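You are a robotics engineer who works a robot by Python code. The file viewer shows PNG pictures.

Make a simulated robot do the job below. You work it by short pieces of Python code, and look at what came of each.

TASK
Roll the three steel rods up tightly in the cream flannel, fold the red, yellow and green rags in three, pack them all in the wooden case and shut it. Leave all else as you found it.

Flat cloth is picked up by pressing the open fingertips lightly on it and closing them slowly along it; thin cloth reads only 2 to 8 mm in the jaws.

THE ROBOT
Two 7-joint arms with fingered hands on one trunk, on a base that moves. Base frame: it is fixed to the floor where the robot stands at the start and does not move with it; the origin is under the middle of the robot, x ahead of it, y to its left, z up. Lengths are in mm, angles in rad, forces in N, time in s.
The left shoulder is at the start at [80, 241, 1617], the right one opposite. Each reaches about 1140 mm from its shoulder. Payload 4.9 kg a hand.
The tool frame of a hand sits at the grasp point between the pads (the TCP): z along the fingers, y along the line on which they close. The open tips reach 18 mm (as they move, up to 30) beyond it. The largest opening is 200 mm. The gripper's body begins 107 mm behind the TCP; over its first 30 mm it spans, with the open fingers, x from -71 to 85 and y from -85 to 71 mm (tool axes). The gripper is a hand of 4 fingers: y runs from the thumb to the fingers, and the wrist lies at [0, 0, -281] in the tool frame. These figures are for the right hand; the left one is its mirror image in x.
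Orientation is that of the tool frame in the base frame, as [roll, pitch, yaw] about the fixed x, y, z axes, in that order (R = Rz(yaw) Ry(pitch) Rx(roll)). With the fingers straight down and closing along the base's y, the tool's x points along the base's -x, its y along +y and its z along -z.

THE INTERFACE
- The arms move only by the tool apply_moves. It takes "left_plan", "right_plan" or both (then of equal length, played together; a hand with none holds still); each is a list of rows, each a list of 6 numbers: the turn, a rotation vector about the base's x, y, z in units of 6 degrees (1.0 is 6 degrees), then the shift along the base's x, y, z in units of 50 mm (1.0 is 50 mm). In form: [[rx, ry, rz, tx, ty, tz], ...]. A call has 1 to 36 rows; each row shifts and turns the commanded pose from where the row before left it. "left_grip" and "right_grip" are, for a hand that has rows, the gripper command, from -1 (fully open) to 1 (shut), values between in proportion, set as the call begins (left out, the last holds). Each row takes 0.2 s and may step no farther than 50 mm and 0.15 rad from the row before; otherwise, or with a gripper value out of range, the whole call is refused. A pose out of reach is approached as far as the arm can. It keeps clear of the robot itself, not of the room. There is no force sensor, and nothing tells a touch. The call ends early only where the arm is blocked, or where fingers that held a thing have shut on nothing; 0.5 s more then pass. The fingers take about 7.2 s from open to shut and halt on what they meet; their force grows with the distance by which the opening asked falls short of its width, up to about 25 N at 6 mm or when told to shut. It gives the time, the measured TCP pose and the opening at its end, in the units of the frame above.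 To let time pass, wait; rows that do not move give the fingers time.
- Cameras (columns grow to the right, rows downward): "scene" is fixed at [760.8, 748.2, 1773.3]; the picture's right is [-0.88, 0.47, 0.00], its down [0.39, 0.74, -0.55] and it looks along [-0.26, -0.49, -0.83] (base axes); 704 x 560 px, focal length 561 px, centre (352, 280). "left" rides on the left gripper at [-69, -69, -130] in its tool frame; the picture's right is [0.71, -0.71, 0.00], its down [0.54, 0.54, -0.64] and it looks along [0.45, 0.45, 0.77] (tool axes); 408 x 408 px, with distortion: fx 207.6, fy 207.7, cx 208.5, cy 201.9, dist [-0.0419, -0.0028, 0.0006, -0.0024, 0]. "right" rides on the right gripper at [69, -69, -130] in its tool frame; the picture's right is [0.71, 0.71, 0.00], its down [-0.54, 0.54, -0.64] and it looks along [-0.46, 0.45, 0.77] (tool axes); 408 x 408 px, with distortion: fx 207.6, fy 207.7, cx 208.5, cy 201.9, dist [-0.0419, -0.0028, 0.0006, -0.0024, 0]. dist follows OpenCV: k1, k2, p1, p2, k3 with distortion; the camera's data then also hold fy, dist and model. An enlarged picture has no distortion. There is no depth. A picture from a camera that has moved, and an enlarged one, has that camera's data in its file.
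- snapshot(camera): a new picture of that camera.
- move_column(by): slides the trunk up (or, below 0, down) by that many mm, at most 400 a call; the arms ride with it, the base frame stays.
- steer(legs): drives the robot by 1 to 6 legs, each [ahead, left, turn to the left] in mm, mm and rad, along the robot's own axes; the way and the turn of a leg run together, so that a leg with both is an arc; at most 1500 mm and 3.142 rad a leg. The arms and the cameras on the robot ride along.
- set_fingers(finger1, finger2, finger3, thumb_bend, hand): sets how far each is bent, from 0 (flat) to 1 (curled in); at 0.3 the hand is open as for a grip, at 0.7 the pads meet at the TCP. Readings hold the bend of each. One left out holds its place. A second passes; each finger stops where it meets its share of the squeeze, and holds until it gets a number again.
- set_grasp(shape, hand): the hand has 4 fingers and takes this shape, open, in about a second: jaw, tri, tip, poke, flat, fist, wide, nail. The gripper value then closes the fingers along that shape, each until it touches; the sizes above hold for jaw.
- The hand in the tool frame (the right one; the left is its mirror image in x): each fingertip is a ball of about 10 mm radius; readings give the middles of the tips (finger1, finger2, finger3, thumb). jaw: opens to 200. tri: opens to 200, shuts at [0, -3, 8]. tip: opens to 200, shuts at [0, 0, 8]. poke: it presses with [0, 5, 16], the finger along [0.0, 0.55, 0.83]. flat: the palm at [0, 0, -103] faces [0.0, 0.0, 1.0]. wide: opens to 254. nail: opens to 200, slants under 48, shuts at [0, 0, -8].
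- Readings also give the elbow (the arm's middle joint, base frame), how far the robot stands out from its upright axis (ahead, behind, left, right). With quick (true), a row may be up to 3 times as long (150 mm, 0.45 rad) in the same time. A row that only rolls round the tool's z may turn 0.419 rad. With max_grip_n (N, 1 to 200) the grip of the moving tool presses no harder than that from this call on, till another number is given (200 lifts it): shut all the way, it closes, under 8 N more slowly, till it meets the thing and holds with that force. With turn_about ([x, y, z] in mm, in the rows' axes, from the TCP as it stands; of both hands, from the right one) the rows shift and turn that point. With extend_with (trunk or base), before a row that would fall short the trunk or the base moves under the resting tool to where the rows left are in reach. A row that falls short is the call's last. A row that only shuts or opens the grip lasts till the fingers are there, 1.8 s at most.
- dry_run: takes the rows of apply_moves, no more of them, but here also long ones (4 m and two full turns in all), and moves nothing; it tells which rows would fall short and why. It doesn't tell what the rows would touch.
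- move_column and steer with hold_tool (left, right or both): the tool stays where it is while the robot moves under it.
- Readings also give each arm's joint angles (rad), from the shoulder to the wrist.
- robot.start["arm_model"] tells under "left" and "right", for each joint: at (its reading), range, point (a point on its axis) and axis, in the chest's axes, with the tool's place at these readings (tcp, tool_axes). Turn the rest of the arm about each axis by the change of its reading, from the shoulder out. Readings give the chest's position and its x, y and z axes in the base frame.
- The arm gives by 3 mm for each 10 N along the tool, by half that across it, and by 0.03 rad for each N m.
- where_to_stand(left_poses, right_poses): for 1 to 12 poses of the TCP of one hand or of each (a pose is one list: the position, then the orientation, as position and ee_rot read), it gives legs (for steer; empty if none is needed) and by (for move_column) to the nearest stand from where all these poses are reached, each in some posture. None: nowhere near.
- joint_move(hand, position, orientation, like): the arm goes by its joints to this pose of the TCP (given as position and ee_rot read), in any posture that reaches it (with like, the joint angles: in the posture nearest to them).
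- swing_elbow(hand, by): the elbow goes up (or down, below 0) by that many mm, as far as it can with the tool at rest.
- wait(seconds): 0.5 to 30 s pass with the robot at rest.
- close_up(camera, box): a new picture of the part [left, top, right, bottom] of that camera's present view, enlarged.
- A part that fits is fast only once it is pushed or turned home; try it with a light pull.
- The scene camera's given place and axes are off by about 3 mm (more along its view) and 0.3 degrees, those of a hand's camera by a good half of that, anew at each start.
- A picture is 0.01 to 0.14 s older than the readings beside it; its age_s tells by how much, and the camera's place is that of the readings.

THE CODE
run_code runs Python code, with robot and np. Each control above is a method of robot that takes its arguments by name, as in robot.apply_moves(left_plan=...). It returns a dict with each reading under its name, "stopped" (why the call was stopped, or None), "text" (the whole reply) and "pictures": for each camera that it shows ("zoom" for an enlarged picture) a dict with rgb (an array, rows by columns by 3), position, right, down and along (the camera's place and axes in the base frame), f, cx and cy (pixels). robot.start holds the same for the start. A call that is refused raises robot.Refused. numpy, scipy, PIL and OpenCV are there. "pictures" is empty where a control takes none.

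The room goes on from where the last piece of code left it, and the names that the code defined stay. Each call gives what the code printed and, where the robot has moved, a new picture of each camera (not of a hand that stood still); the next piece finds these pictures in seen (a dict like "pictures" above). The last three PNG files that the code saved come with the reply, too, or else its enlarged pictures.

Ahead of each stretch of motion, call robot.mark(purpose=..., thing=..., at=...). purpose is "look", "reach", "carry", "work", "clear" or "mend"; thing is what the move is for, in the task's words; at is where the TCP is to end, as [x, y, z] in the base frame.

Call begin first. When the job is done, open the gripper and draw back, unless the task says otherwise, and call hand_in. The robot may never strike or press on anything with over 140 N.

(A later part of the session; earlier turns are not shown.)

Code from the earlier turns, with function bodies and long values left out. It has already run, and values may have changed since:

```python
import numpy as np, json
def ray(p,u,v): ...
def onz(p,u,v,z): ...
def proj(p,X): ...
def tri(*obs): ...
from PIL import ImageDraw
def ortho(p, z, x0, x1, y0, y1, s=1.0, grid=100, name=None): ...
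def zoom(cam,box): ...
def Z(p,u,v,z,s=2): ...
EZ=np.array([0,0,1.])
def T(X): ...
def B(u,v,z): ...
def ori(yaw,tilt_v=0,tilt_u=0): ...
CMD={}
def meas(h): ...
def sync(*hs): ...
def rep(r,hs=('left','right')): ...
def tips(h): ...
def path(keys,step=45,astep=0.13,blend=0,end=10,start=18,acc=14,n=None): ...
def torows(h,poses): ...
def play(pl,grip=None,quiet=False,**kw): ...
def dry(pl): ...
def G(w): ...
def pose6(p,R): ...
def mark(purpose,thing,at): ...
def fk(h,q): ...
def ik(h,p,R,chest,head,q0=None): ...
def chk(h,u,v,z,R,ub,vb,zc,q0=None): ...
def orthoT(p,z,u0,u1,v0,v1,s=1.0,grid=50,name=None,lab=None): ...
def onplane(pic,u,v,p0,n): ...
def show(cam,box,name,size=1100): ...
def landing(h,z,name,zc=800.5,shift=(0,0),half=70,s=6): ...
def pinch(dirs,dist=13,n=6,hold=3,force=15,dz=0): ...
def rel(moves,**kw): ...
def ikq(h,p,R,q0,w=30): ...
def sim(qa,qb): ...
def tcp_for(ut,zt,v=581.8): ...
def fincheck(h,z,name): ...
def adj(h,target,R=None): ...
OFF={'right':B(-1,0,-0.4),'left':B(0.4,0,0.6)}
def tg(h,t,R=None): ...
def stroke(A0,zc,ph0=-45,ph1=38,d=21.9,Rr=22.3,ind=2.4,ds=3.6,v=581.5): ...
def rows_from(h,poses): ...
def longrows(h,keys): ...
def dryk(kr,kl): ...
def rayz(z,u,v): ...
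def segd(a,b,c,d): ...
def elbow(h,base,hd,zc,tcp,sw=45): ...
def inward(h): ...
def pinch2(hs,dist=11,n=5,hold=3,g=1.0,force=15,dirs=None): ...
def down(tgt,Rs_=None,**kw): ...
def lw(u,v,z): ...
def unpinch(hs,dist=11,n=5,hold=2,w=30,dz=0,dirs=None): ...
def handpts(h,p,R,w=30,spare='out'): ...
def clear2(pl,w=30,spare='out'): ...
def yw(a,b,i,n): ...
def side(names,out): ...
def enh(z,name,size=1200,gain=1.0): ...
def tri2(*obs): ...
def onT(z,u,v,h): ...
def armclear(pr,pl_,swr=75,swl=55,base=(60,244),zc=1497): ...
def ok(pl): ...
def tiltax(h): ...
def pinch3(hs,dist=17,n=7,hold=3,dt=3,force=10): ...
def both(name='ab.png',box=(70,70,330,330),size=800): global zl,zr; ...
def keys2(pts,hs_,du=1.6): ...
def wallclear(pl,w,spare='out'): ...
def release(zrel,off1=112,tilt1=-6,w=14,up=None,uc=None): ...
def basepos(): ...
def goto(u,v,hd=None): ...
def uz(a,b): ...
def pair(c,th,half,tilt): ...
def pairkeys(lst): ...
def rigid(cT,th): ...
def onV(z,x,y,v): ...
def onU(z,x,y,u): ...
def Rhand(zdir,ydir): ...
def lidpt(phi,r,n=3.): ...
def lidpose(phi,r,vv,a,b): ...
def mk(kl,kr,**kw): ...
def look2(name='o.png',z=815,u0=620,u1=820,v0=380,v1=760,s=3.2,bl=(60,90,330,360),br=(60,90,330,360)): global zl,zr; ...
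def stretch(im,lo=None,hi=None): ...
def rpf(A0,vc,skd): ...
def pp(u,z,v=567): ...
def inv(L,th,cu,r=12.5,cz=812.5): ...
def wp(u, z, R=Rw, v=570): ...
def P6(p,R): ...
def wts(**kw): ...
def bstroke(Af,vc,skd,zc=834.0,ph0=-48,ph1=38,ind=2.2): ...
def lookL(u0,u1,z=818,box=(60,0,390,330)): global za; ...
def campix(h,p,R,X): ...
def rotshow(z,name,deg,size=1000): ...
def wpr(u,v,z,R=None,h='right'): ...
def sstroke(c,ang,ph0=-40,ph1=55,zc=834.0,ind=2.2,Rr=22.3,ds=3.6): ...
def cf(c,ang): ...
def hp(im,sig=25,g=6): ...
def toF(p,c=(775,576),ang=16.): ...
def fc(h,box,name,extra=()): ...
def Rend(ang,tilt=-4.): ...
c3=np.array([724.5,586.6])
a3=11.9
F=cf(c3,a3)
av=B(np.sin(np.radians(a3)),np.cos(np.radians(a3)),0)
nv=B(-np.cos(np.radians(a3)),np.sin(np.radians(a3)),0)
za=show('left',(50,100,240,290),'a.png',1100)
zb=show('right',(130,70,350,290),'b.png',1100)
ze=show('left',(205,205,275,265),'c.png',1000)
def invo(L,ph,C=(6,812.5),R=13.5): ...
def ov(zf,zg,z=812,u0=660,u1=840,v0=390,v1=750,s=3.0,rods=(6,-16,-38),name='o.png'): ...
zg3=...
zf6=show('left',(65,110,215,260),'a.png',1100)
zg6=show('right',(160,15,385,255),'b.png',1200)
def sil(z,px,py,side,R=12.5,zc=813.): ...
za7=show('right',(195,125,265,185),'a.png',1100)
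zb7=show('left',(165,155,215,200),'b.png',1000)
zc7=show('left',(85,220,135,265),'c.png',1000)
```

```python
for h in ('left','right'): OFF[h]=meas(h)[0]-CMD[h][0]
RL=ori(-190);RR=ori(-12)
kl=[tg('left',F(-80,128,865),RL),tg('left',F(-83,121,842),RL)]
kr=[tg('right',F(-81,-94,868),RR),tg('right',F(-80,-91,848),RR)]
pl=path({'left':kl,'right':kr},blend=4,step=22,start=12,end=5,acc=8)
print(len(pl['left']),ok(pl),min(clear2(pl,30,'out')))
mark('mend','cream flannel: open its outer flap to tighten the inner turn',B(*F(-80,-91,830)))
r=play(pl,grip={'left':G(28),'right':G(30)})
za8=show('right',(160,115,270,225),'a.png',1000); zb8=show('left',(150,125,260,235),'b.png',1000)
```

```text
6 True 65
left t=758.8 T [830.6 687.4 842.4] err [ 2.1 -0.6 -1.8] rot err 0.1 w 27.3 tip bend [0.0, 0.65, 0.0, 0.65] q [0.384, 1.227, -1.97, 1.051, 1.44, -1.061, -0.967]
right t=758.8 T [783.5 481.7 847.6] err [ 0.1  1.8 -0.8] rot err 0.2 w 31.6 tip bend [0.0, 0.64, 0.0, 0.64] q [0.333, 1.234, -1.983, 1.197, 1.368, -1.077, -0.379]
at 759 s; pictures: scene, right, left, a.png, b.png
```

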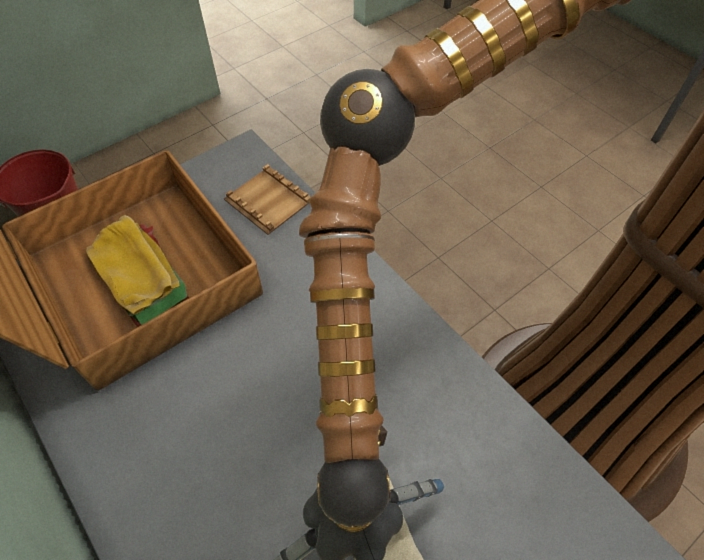

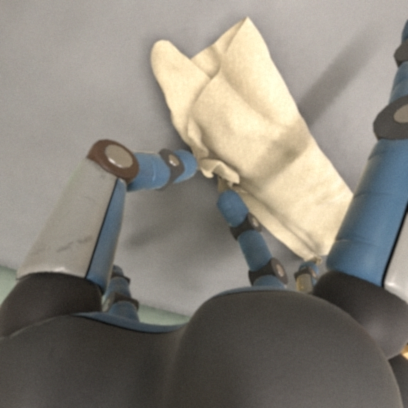

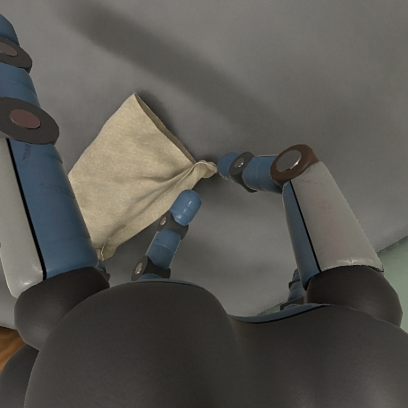

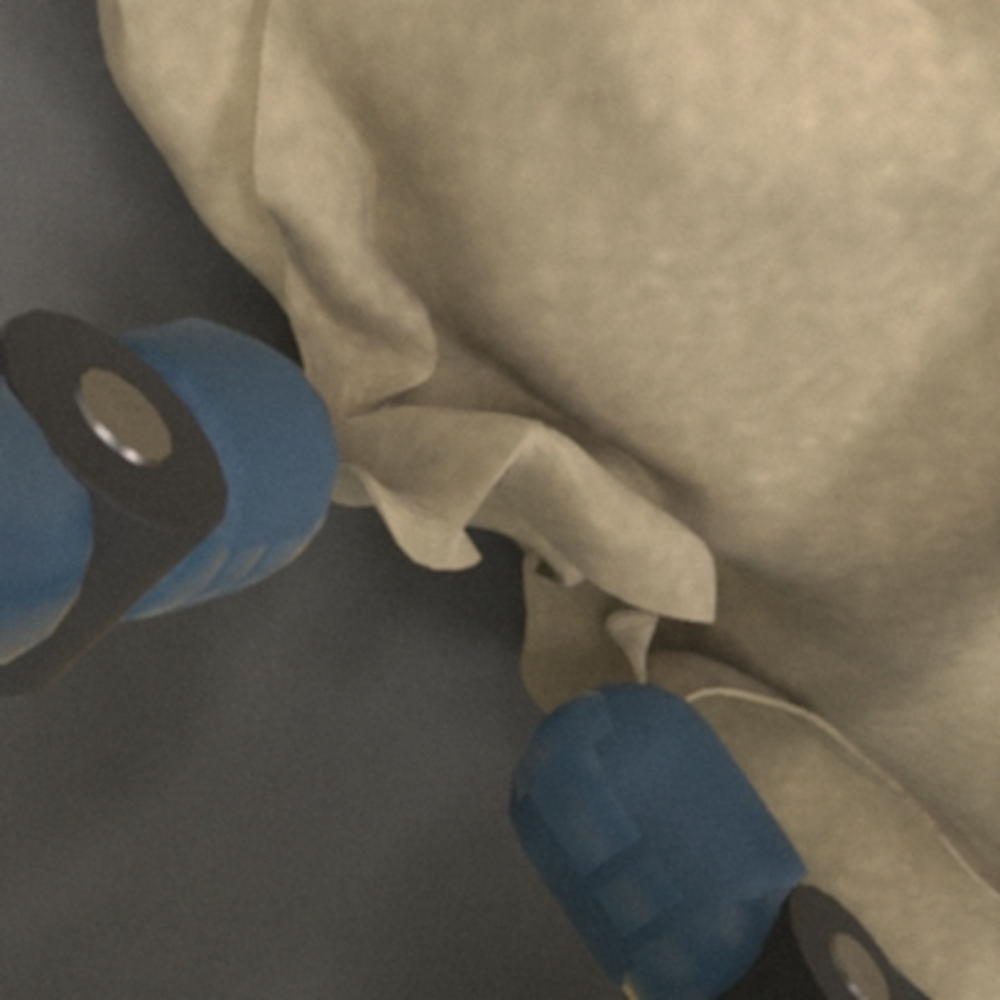

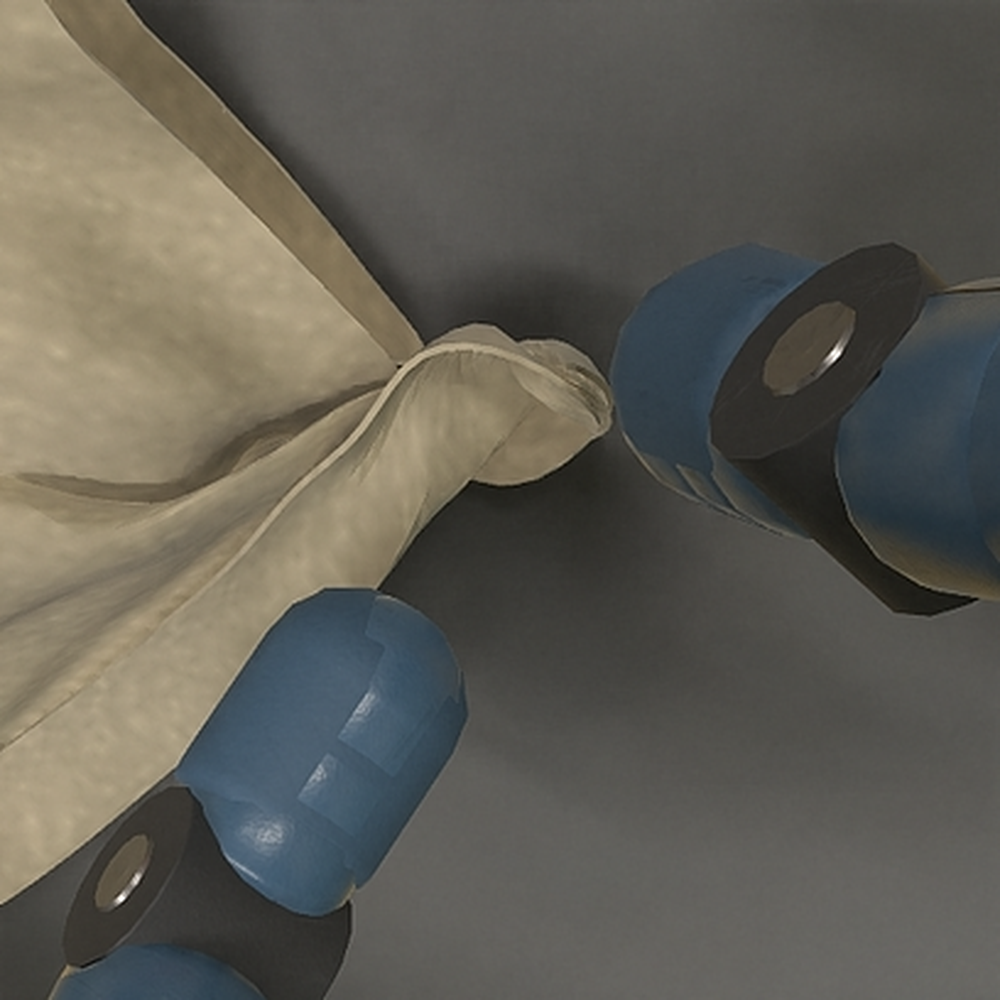

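```python
for nm,p1,p2 in (('corner',(468,533),(480,560)),('peak',(555,345),(535,428)),('hemR',(790,635),(712,620)),('k2',(305,395),(352,465)),('lobe',(398,275),(435,365)),('notch',(448,490),(465,525))):
    q,e=tri2((za7,*p1),(za8,*p2)); print(nm,q,e,toF(q,c3,a3))
for nm,p1,p2 in (('tip',(620,492),(598,428)),('top',(385,355),(455,348)),('root',(297,378),(398,366)),('bot',(428,566),(470,483))):
    q,e=tri2((zb7,*p1),(zb8,*p2)); print(nm,q,e,toF(q,c3,a3))
```

```text
corner [777.7 481.8 834.1] [0.1, 0.1] [-73.7 -91.6]
peak [765.7 480.  829.7] [0.1, 0.1] [-62.3 -95.8]
hemR [773.5 506.1 829.5] [0.1, 0.1] [-64.5 -68.7]
k2 [775.3 467.  834.7] [0.2, 0.2] [ -74.4 -106.6]
lobe [773.  473.8 812.1] [0.0, 0.0] [ -70.7 -100.4]
notch [777.6 480.2 829.7] [0.0, 0.0] [-73.9 -93.2]
tip [838.7 688.1 810. ] [0.4, 0.4] [-90.8 122.9]
top [822.8 685.4 805.4] [0.1, 0.1] [-75.8 116.9]
root [820.2 678.4 801.5] [0.0, 0.0] [-74.7 109.6]
bot [834.9 669.8 799.9] [0.0, 0.0] [-90.9 104.2]
at 759 s; pictures: none, as the robot has not moved
```

```python
for h in ('left','right'): OFF[h]=meas(h)[0]-CMD[h][0]
kl=[tg('left',F(-83,120,830),RL),tg('left',F(-83,119,820),RL)]
kr=[tg('right',F(-76,-91,841),RR),tg('right',F(-74.5,-91,835),RR)]
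r=play(path({'left':kl,'right':kr},blend=2,step=11,start=9,end=3,acc=4))
za8=show('right',(160,115,270,225),'a.png',900); zb8=show('left',(150,125,260,235),'b.png',900)
```

```text
left t=760.0 T [830.5 685.9 820.2] err [ 2.3 -0.7 -1.6] rot err 0.1 w 27.6 tip bend [0.0, 0.65, 0.0, 0.65] q [0.36, 1.189, -1.962, 0.988, 1.431, -1.042, -0.995]
right t=760.0 T [778.8 482.2 835.7] err [ 0.3  1.8 -0.1] rot err 0.2 w 31.6 tip bend [0.0, 0.64, 0.0, 0.64] q [0.332, 1.215, -1.988, 1.189, 1.354, -1.065, -0.377]
at 760 s; pictures: scene, right, left, a.png, b.png
```

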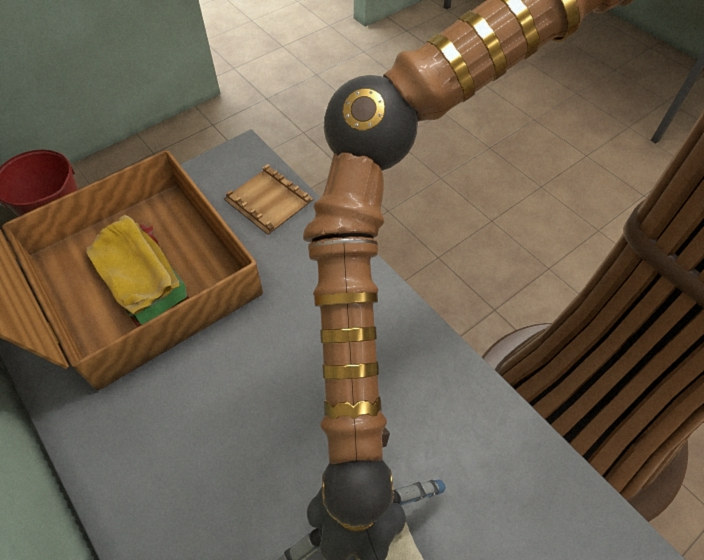

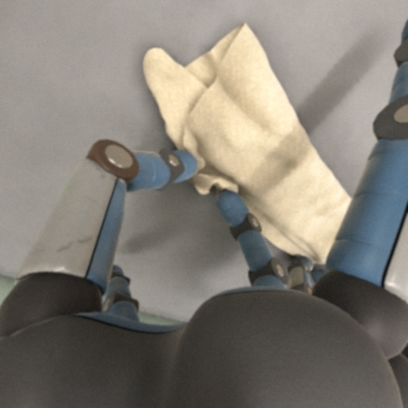

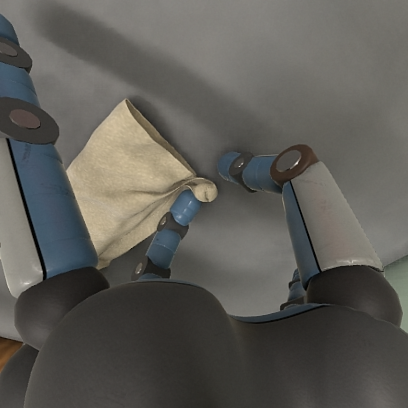

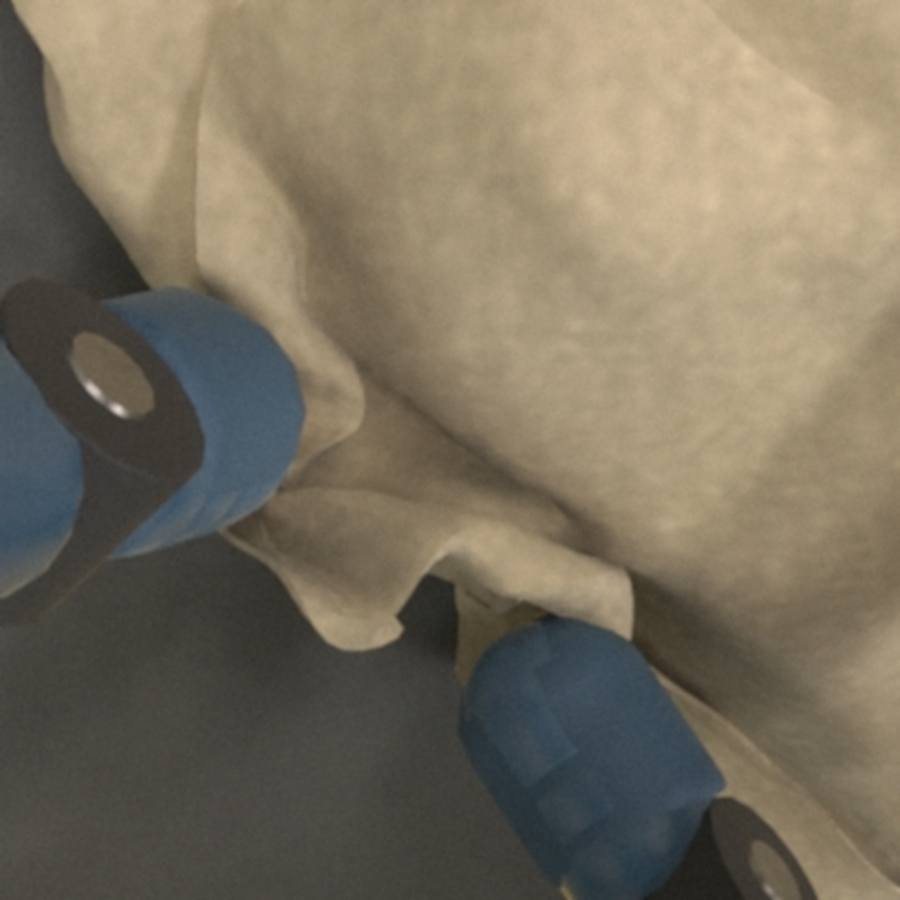

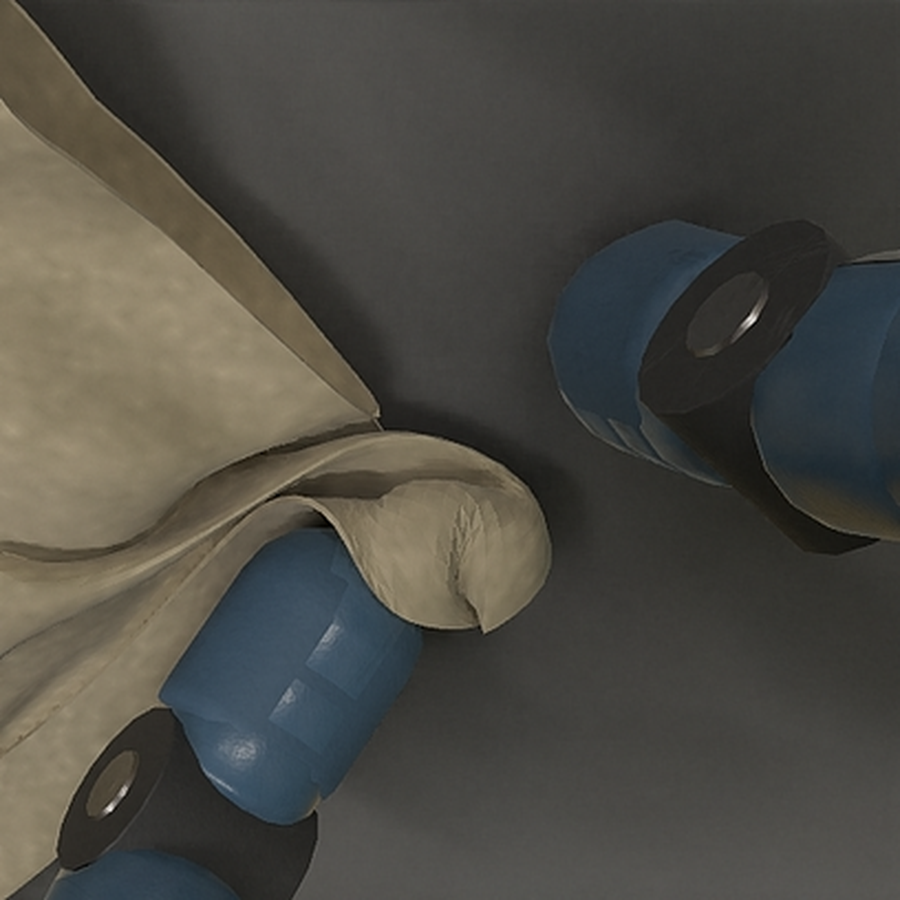

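```python
pL,RLc=CMD['left'];pR,RRc=CMD['right'];dL=inward('left');dR=inward('right')
rl=[(pL+dL*7*min(1,(i+1)/5)+EZ*2*min(1,(i+1)/5),RLc) for i in range(7)]
rr=[(pR-nv*4*min(1,(i+1)/2)-EZ*2*min(1,(i+1)/2)+dR*2*min(1,(i+1)/5),RRc) for i in range(7)]
for z,o in ((4,0),(12,1),(22,4),(31,9)):
    rl.append((rl[6][0]+EZ*z*1.2+nv*o+av*z*0.15,RLc)); rr.append((rr[6][0]+EZ*z+nv*o*0.2-av*z*0.45,RRc))
r=play({'left':rl,'right':rr},grip={'left':1.0,'right':1.0},max_grip_n=14)
print(r['right_fingertips'],r['left_fingertips'])
both('ab.png',box=(90,60,330,300),size=800)
```

```text
left t=762.7 T [820.7 685.9 860.1] err [ 1.6 -0.2 -0.9] rot err 0.1 w 0.0 tip bend [0.21, 0.67, 0.25, 0.7] q [0.419, 1.253, -1.974, 1.14, 1.419, -1.077, -0.913]
right t=762.7 T [778.5 469.2 865.1] err [0.2 0.9 0.3] rot err 0.2 w 0.0 tip bend [0.17, 0.67, 0.18, 0.7] q [0.379, 1.262, -1.99, 1.269, 1.363, -1.089, -0.358]
[[128.9, -0.3, -1.9], [0.4, 6.8, 11.0], [-125.4, -0.3, 2.3], [0.4, -12.3, 11.5]] [[-123.1, 0.2, 3.8], [-0.3, 11.6, 11.0], [117.5, -0.5, 4.8], [0.4, -6.7, 10.2]]
at 763 s; pictures: scene, right, left, ab.png
```

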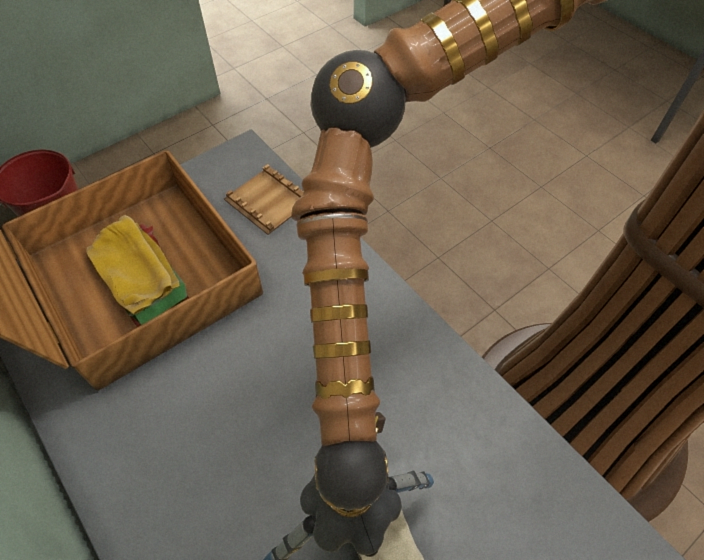

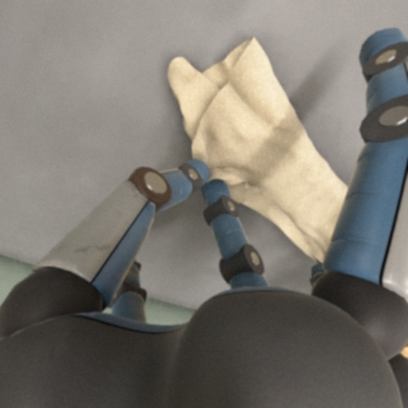

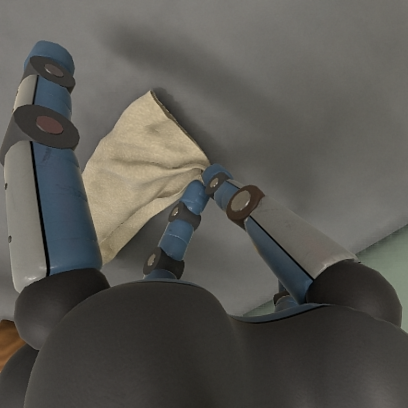

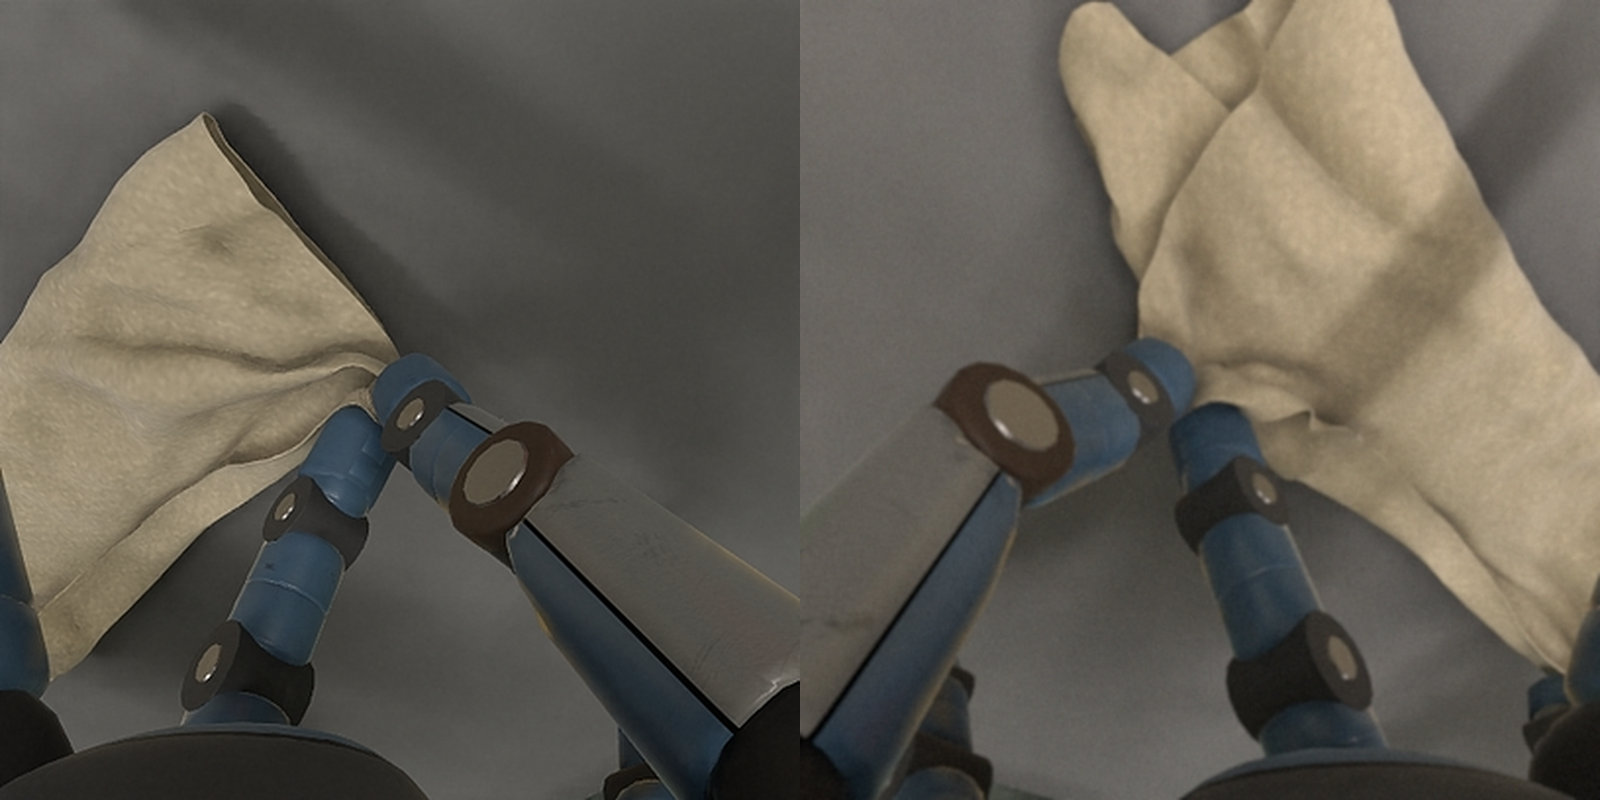

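```python
for h in ('left','right'): OFF[h]=meas(h)[0]-CMD[h][0]
print(toF(T(meas('left')[0]),c3,a3),toF(T(meas('right')[0]),c3,a3))
kl=[];kr=[]
for ph,al,ar in ((132,120,-107),(110,122,-107),(85,125,-105),(60,128,-103),(35,130,-102),(18,131,-101)):
    n,z=invo(106,ph,C=(-11.5,812.5)); kl.append(tg('left',F(n,al,z),ori(-190)))
    n,z=invo(128,ph,C=(-11.5,812.5)); kr.append(tg('right',F(n,ar,z),ori(-12)))
pl=path({'left':kl,'right':kr},blend=5,step=30,start=10,end=8,acc=7)
print(len(pl['left']),ok(pl),min(clear2(pl,4,'in')),[np.round(T(p)).tolist() for p,_ in kl],[np.round(T(p)).tolist() for p,_ in kr])
r=play(pl)
print(r['right_fingertips'],r['left_fingertips'])
both('ab.png',box=(70,80,340,350),size=800)
```

```text
[-73.6 116.9] [ -77.  -103.8]
12 True 83 [[798.0, 694.0, 888.0], [774.0, 701.0, 903.0], [739.0, 711.0, 908.0], [704.0, 722.0, 896.0], [675.0, 730.0, 868.0], [662.0, 733.0, 842.0]] [[767.0, 467.0, 903.0], [735.0, 474.0, 923.0], [691.0, 485.0, 929.0], [647.0, 497.0, 914.0], [611.0, 505.0, 880.0], [595.0, 510.0, 848.0]]
left t=765.5 T [664.1 733.1 840.8] err [ 1.6 -0.3 -1.2] rot err 0.1 w 0.0 tip bend [0.26, 0.67, 0.26, 0.7] q [0.695, 1.293, -2.178, 1.658, 1.18, -1.018, -0.576]
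right t=765.5 T [595.1 511.6 846.9] err [-0.4  2.  -0.8] rot err 0.2 w 0.0 tip bend [0.26, 0.67, 0.18, 0.7] q [0.461, 1.234, -2.136, 1.738, 1.093, -1.11, 0.124]
[[115.7, 0.1, 5.8], [0.4, 6.8, 11.0], [-125.8, 0.0, 2.3], [0.4, -12.3, 11.5]] [[-115.1, 0.6, 6.1], [-0.3, 11.6, 11.0], [116.3, 0.3, 6.4], [0.4, -6.7, 10.2]]
at 766 s; pictures: scene, right, left, ab.png
```

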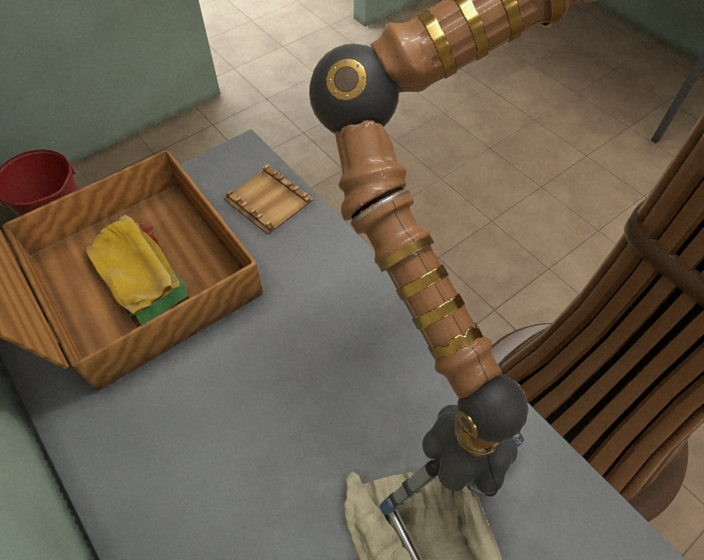

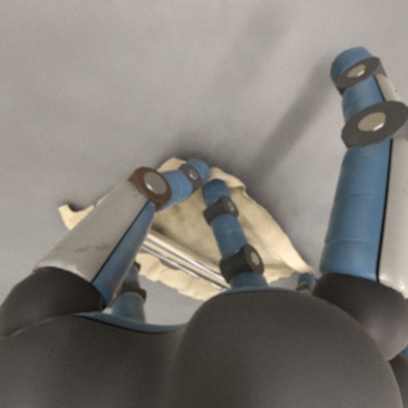

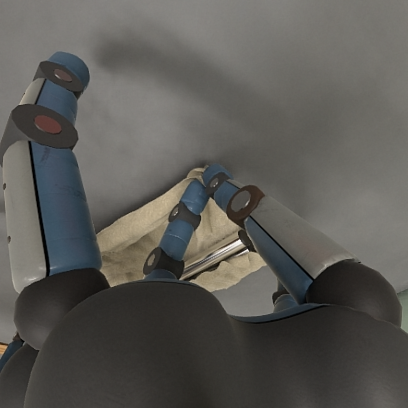

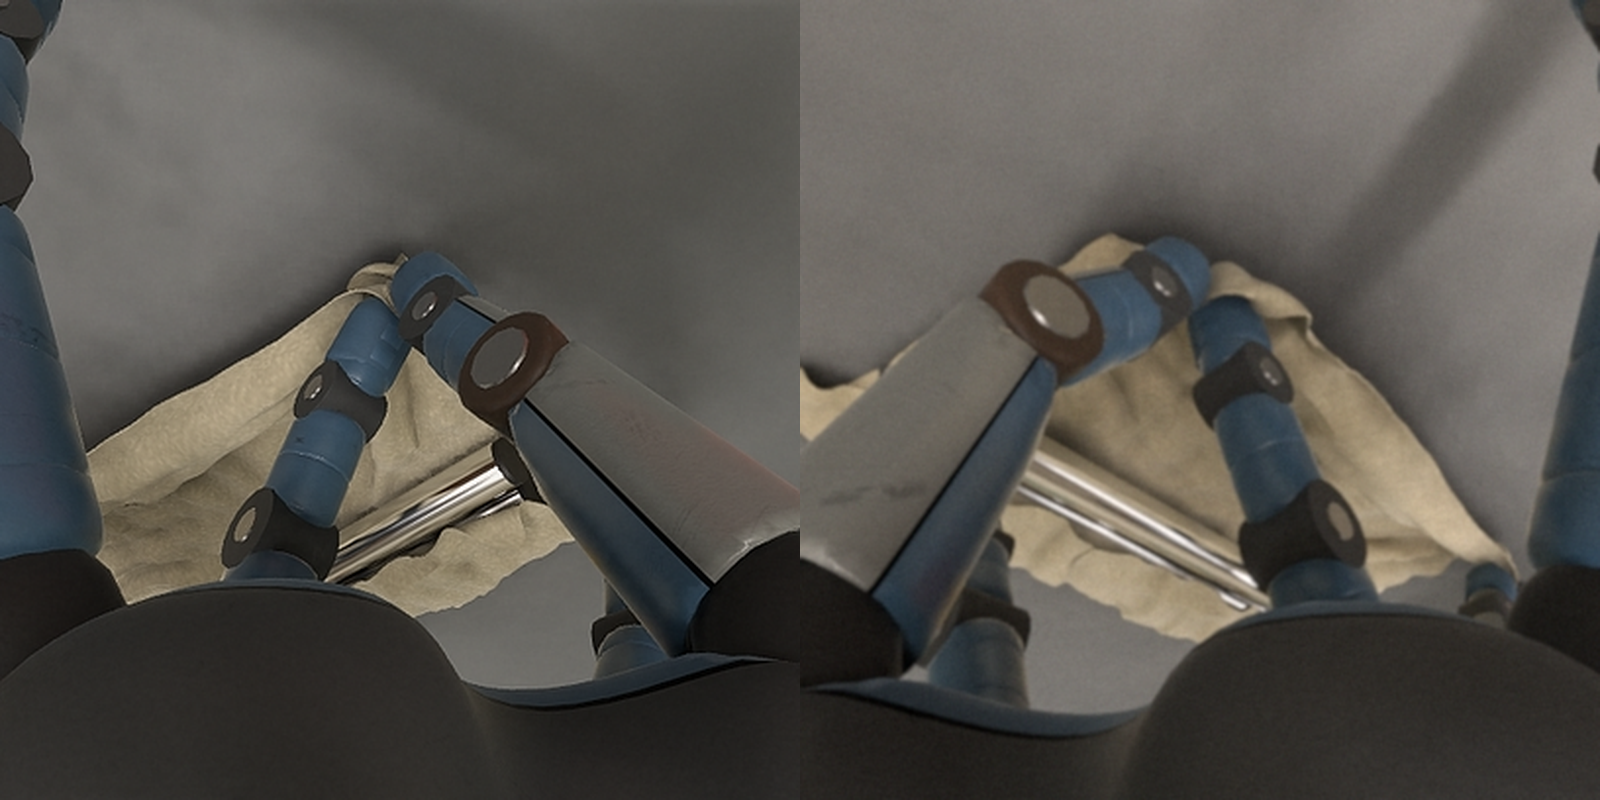

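```python
zf=show('left',(150,190,300,310),'a.png',1200); zs=show('scene',(330,455,510,560),'s.png',1300); zg=show('right',(40,170,260,320),'b.png',1200)
print(np.round(tips('right')),np.round(tips('left')))
```

```text
[[482. 536. 841.]
 [596. 518. 836.]
 [718. 486. 844.]
 [592. 500. 835.]] [[551. 752. 834.]
 [662. 722. 830.]
 [779. 713. 835.]
 [666. 740. 831.]]
at 766 s; pictures: a.png, s.png, b.png
```

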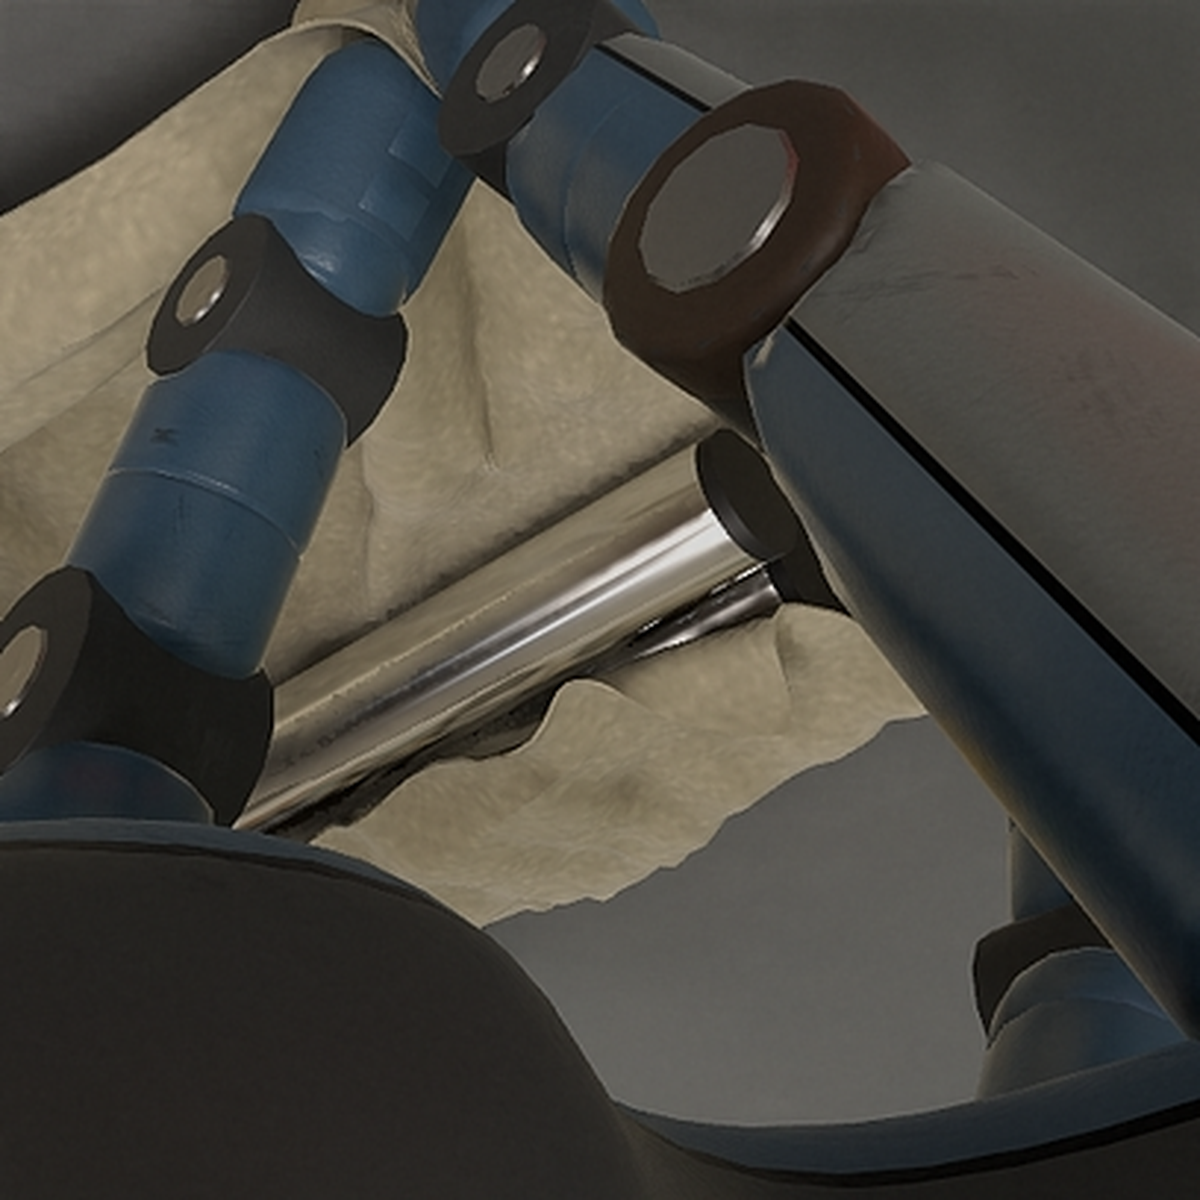

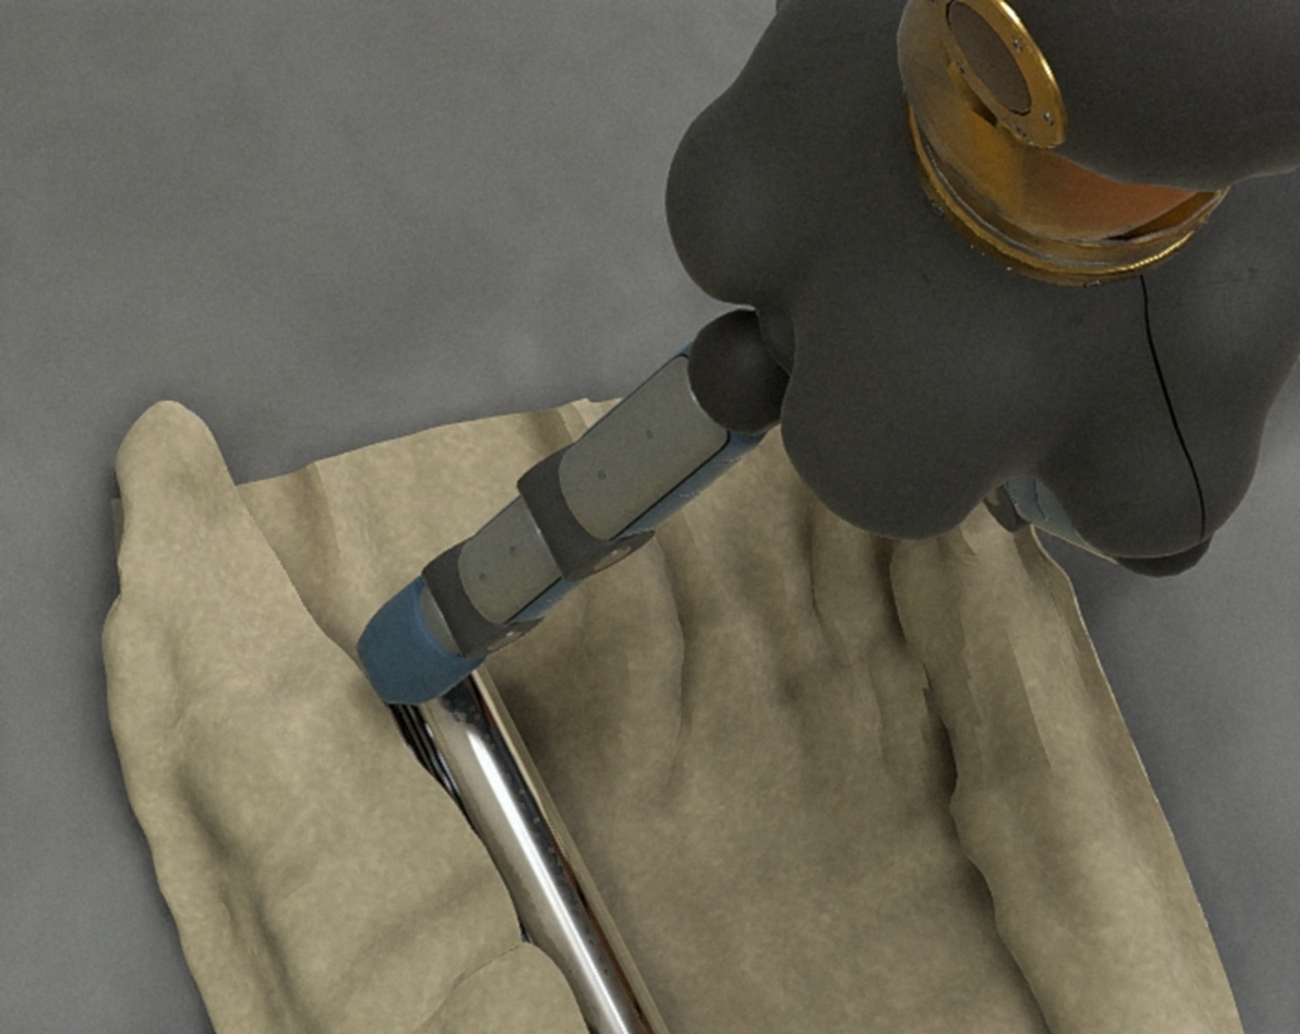

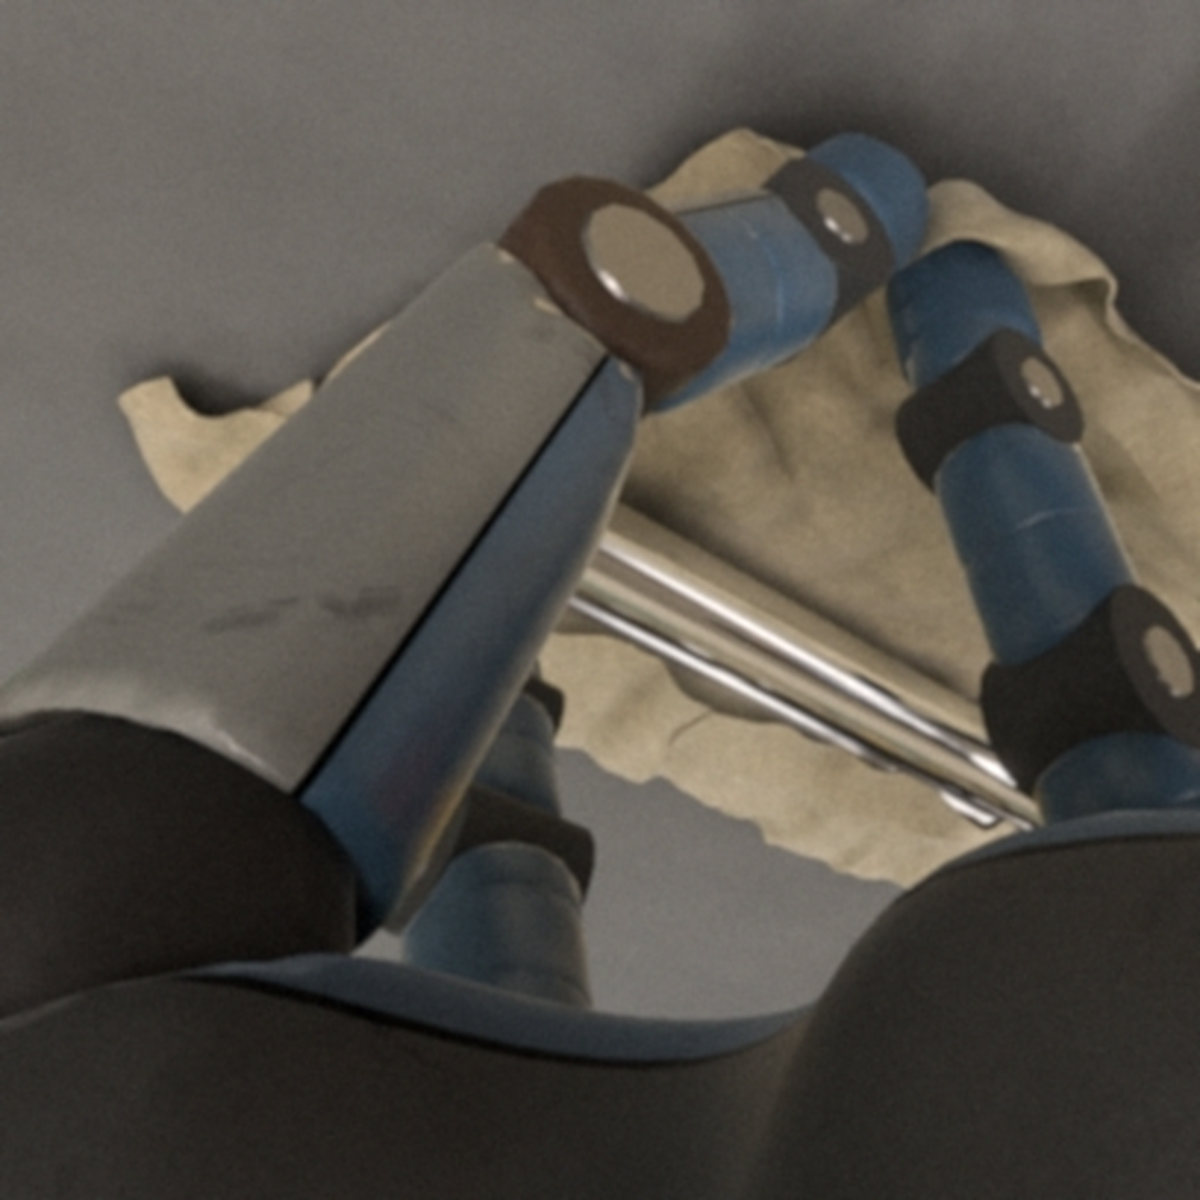

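```python
def lines(im,u1,v1,s,rods,c=None,a=None):
    Fq=cf(c3 if c is None else c,a3 if a is None else a); dr=ImageDraw.Draw(im)
    for n in rods:
        p=Fq(n,100,0);q=Fq(n,-100,0); dr.line([((v1-p[1])*s,(u1-p[0])*s),((v1-q[1])*s,(u1-q[0])*s)],fill=(255,0,0))
    return im
a=lines(orthoT(zs,822,580,830,390,730,s=3.2,grid=20),830,730,3.2,(-11,-33,-55)); a.save('a.png')
b=lines(orthoT(zf,822,680,830,500,730,s=4.5,grid=20),830,730,4.5,(-11,-33,-55)); b.save('b.png')
print('near rod end',toF(onT(zf,748,495,812.5),c3,a3))
print('near rod near silhouette',[sil(zf,*p,1,R=11,zc=812.5) for p in ((690,445),(500,548),(290,680))],[sil(zg,*p,1,R=11,zc=812.5) for p in ((625,503),(800,600),(975,700))],[sil(zs,*p,1,R=11,zc=812.5) for p in ((492,680),(580,855),(665,1025))])
print('far side',[sil(zs,*p,-1) for p in ((105,640),(125,780),(165,900),(215,1025))],[sil(zf,*p,-1) for p in ((900,720),(740,810),(620,895),(490,925))])
```

```text
near rod end [-6.4 99.9]
near rod near silhouette [(-6.9, 100.4), (-5.7, 64.5), (-7.8, 15.1)] [(-8.9, -89.8), (-7.5, -39.8), (-6.7, 21.2)] [(-7.3, -88.5), (-7.2, -48.4), (-7.2, -11.1)]
far side [(-57.9, -133.9), (-66.5, -105.5), (-69.2, -79.9), (-70.3, -53.1)] [(-49.5, 83.8), (-54.0, 46.0), (-62.8, 9.7), (-55.1, -17.2)]
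at 766 s; pictures: a.png, b.png
```

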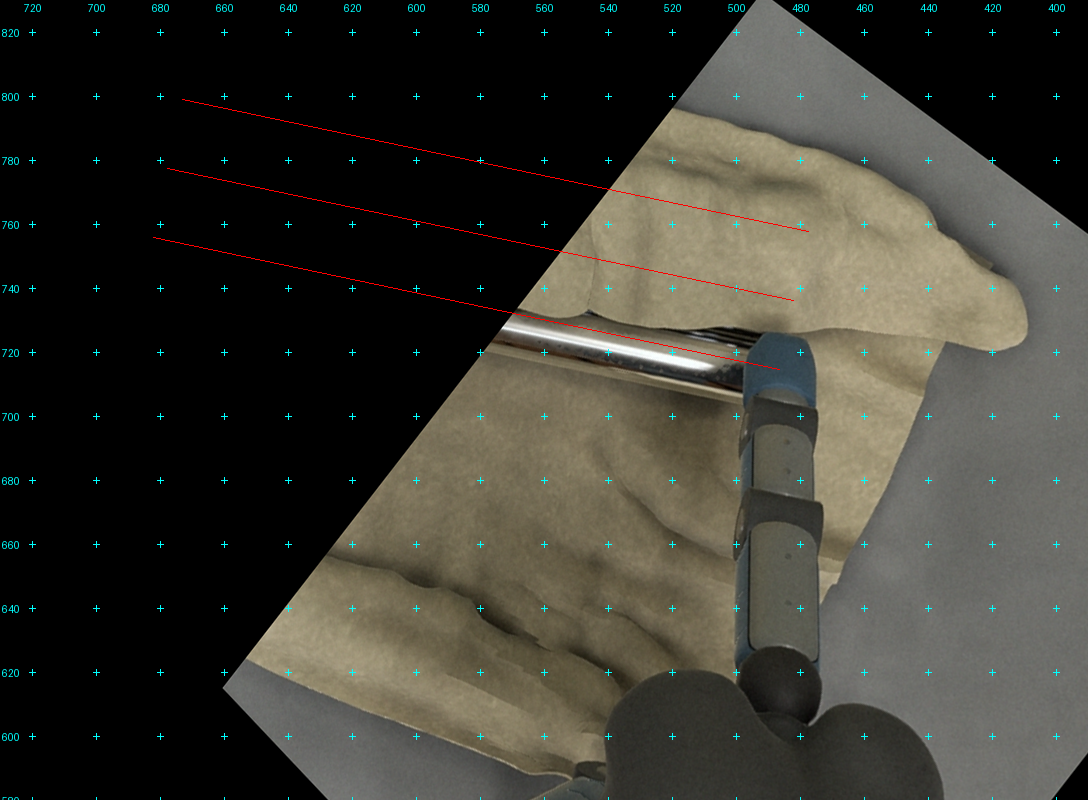

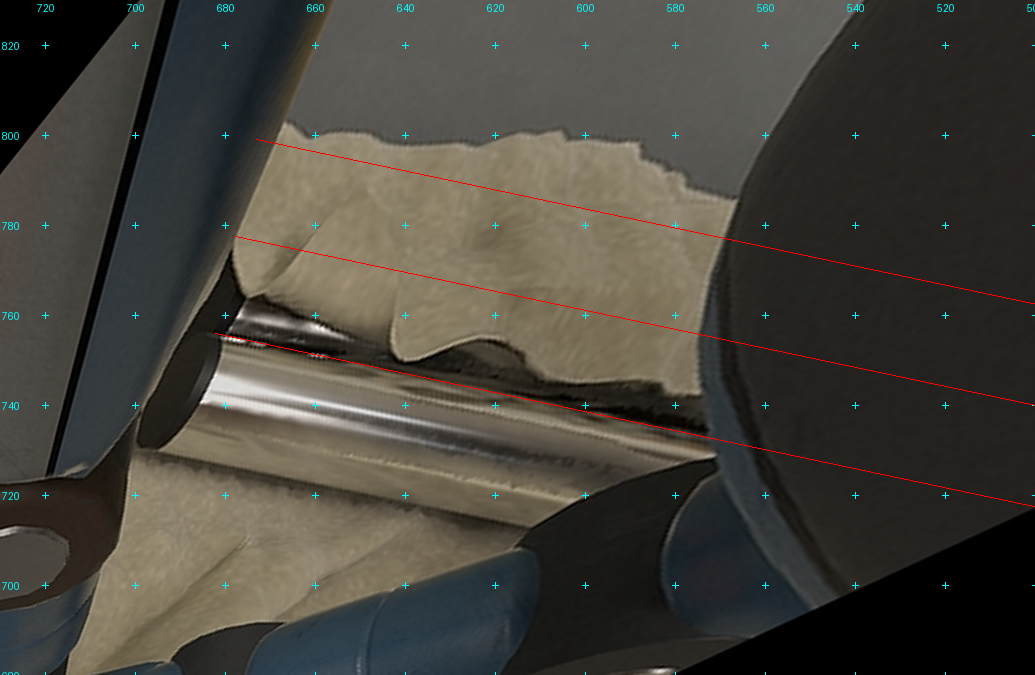

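```python
for h in ('left','right'): OFF[h]=meas(h)[0]-CMD[h][0]
print(toF(T(meas('left')[0]),c3,a3),toF(T(meas('right')[0]),c3,a3))
kl=[tg('left',F(101,133,836)),tg('left',F(104,134,827))]
kr=[tg('right',F(128,-100,839)),tg('right',F(135,-100,827))]
r=play(path({'left':kl,'right':kr},blend=3,step=10,start=7,end=4,acc=3),quiet=True)
pL,RLc=CMD['left'];pR,RRc=CMD['right'];dL=inward('left');dR=inward('right')
rl=[(pL-dL*6*min(1,(i+1)/4),RLc) for i in range(4)]
rr=[(pR-dR*6*min(1,(i+1)/4),RRc) for i in range(4)]
r=play({'left':rl,'right':rr},grip={'left':G(30),'right':G(30)},quiet=True)
kl=[tg('left',F(104,140,856)),tg('left',F(70,128,884)),tg('left',F(-25,110,885))]
kr=[tg('right',F(135,-106,858)),tg('right',F(95,-100,886)),tg('right',F(-25,-92,885))]
pl=path({'left':kl,'right':kr},blend=10,step=36,start=8,end=8,acc=9)
print(len(pl['left']),ok(pl),min(clear2(pl,30,'out')))
mark('mend','cream flannel: pull its inner turn tight',B(*F(-28,-80,841)))
r=play(pl)
both('ab.png',box=(60,40,350,330),size=800)
```

```text
[ 89.4 130.9] [ 111.2 -100.1]
9 True 56
left t=770.5 T [771.5 688.6 884.6] err [ 1.5 -0.8 -1.6] rot err 0.1 w 31.3 tip bend [0.0, 0.64, 0.0, 0.64] q [0.517, 1.314, -2.025, 1.388, 1.37, -1.087, -0.759]
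right t=770.5 T [730.4 490.  885.5] err [-0.   0.6 -0.3] rot err 0.3 w 30.9 tip bend [0.0, 0.64, 0.0, 0.64] q [0.412, 1.299, -2.014, 1.456, 1.325, -1.112, -0.204]
at 770 s; pictures: scene, right, left, ab.png
```

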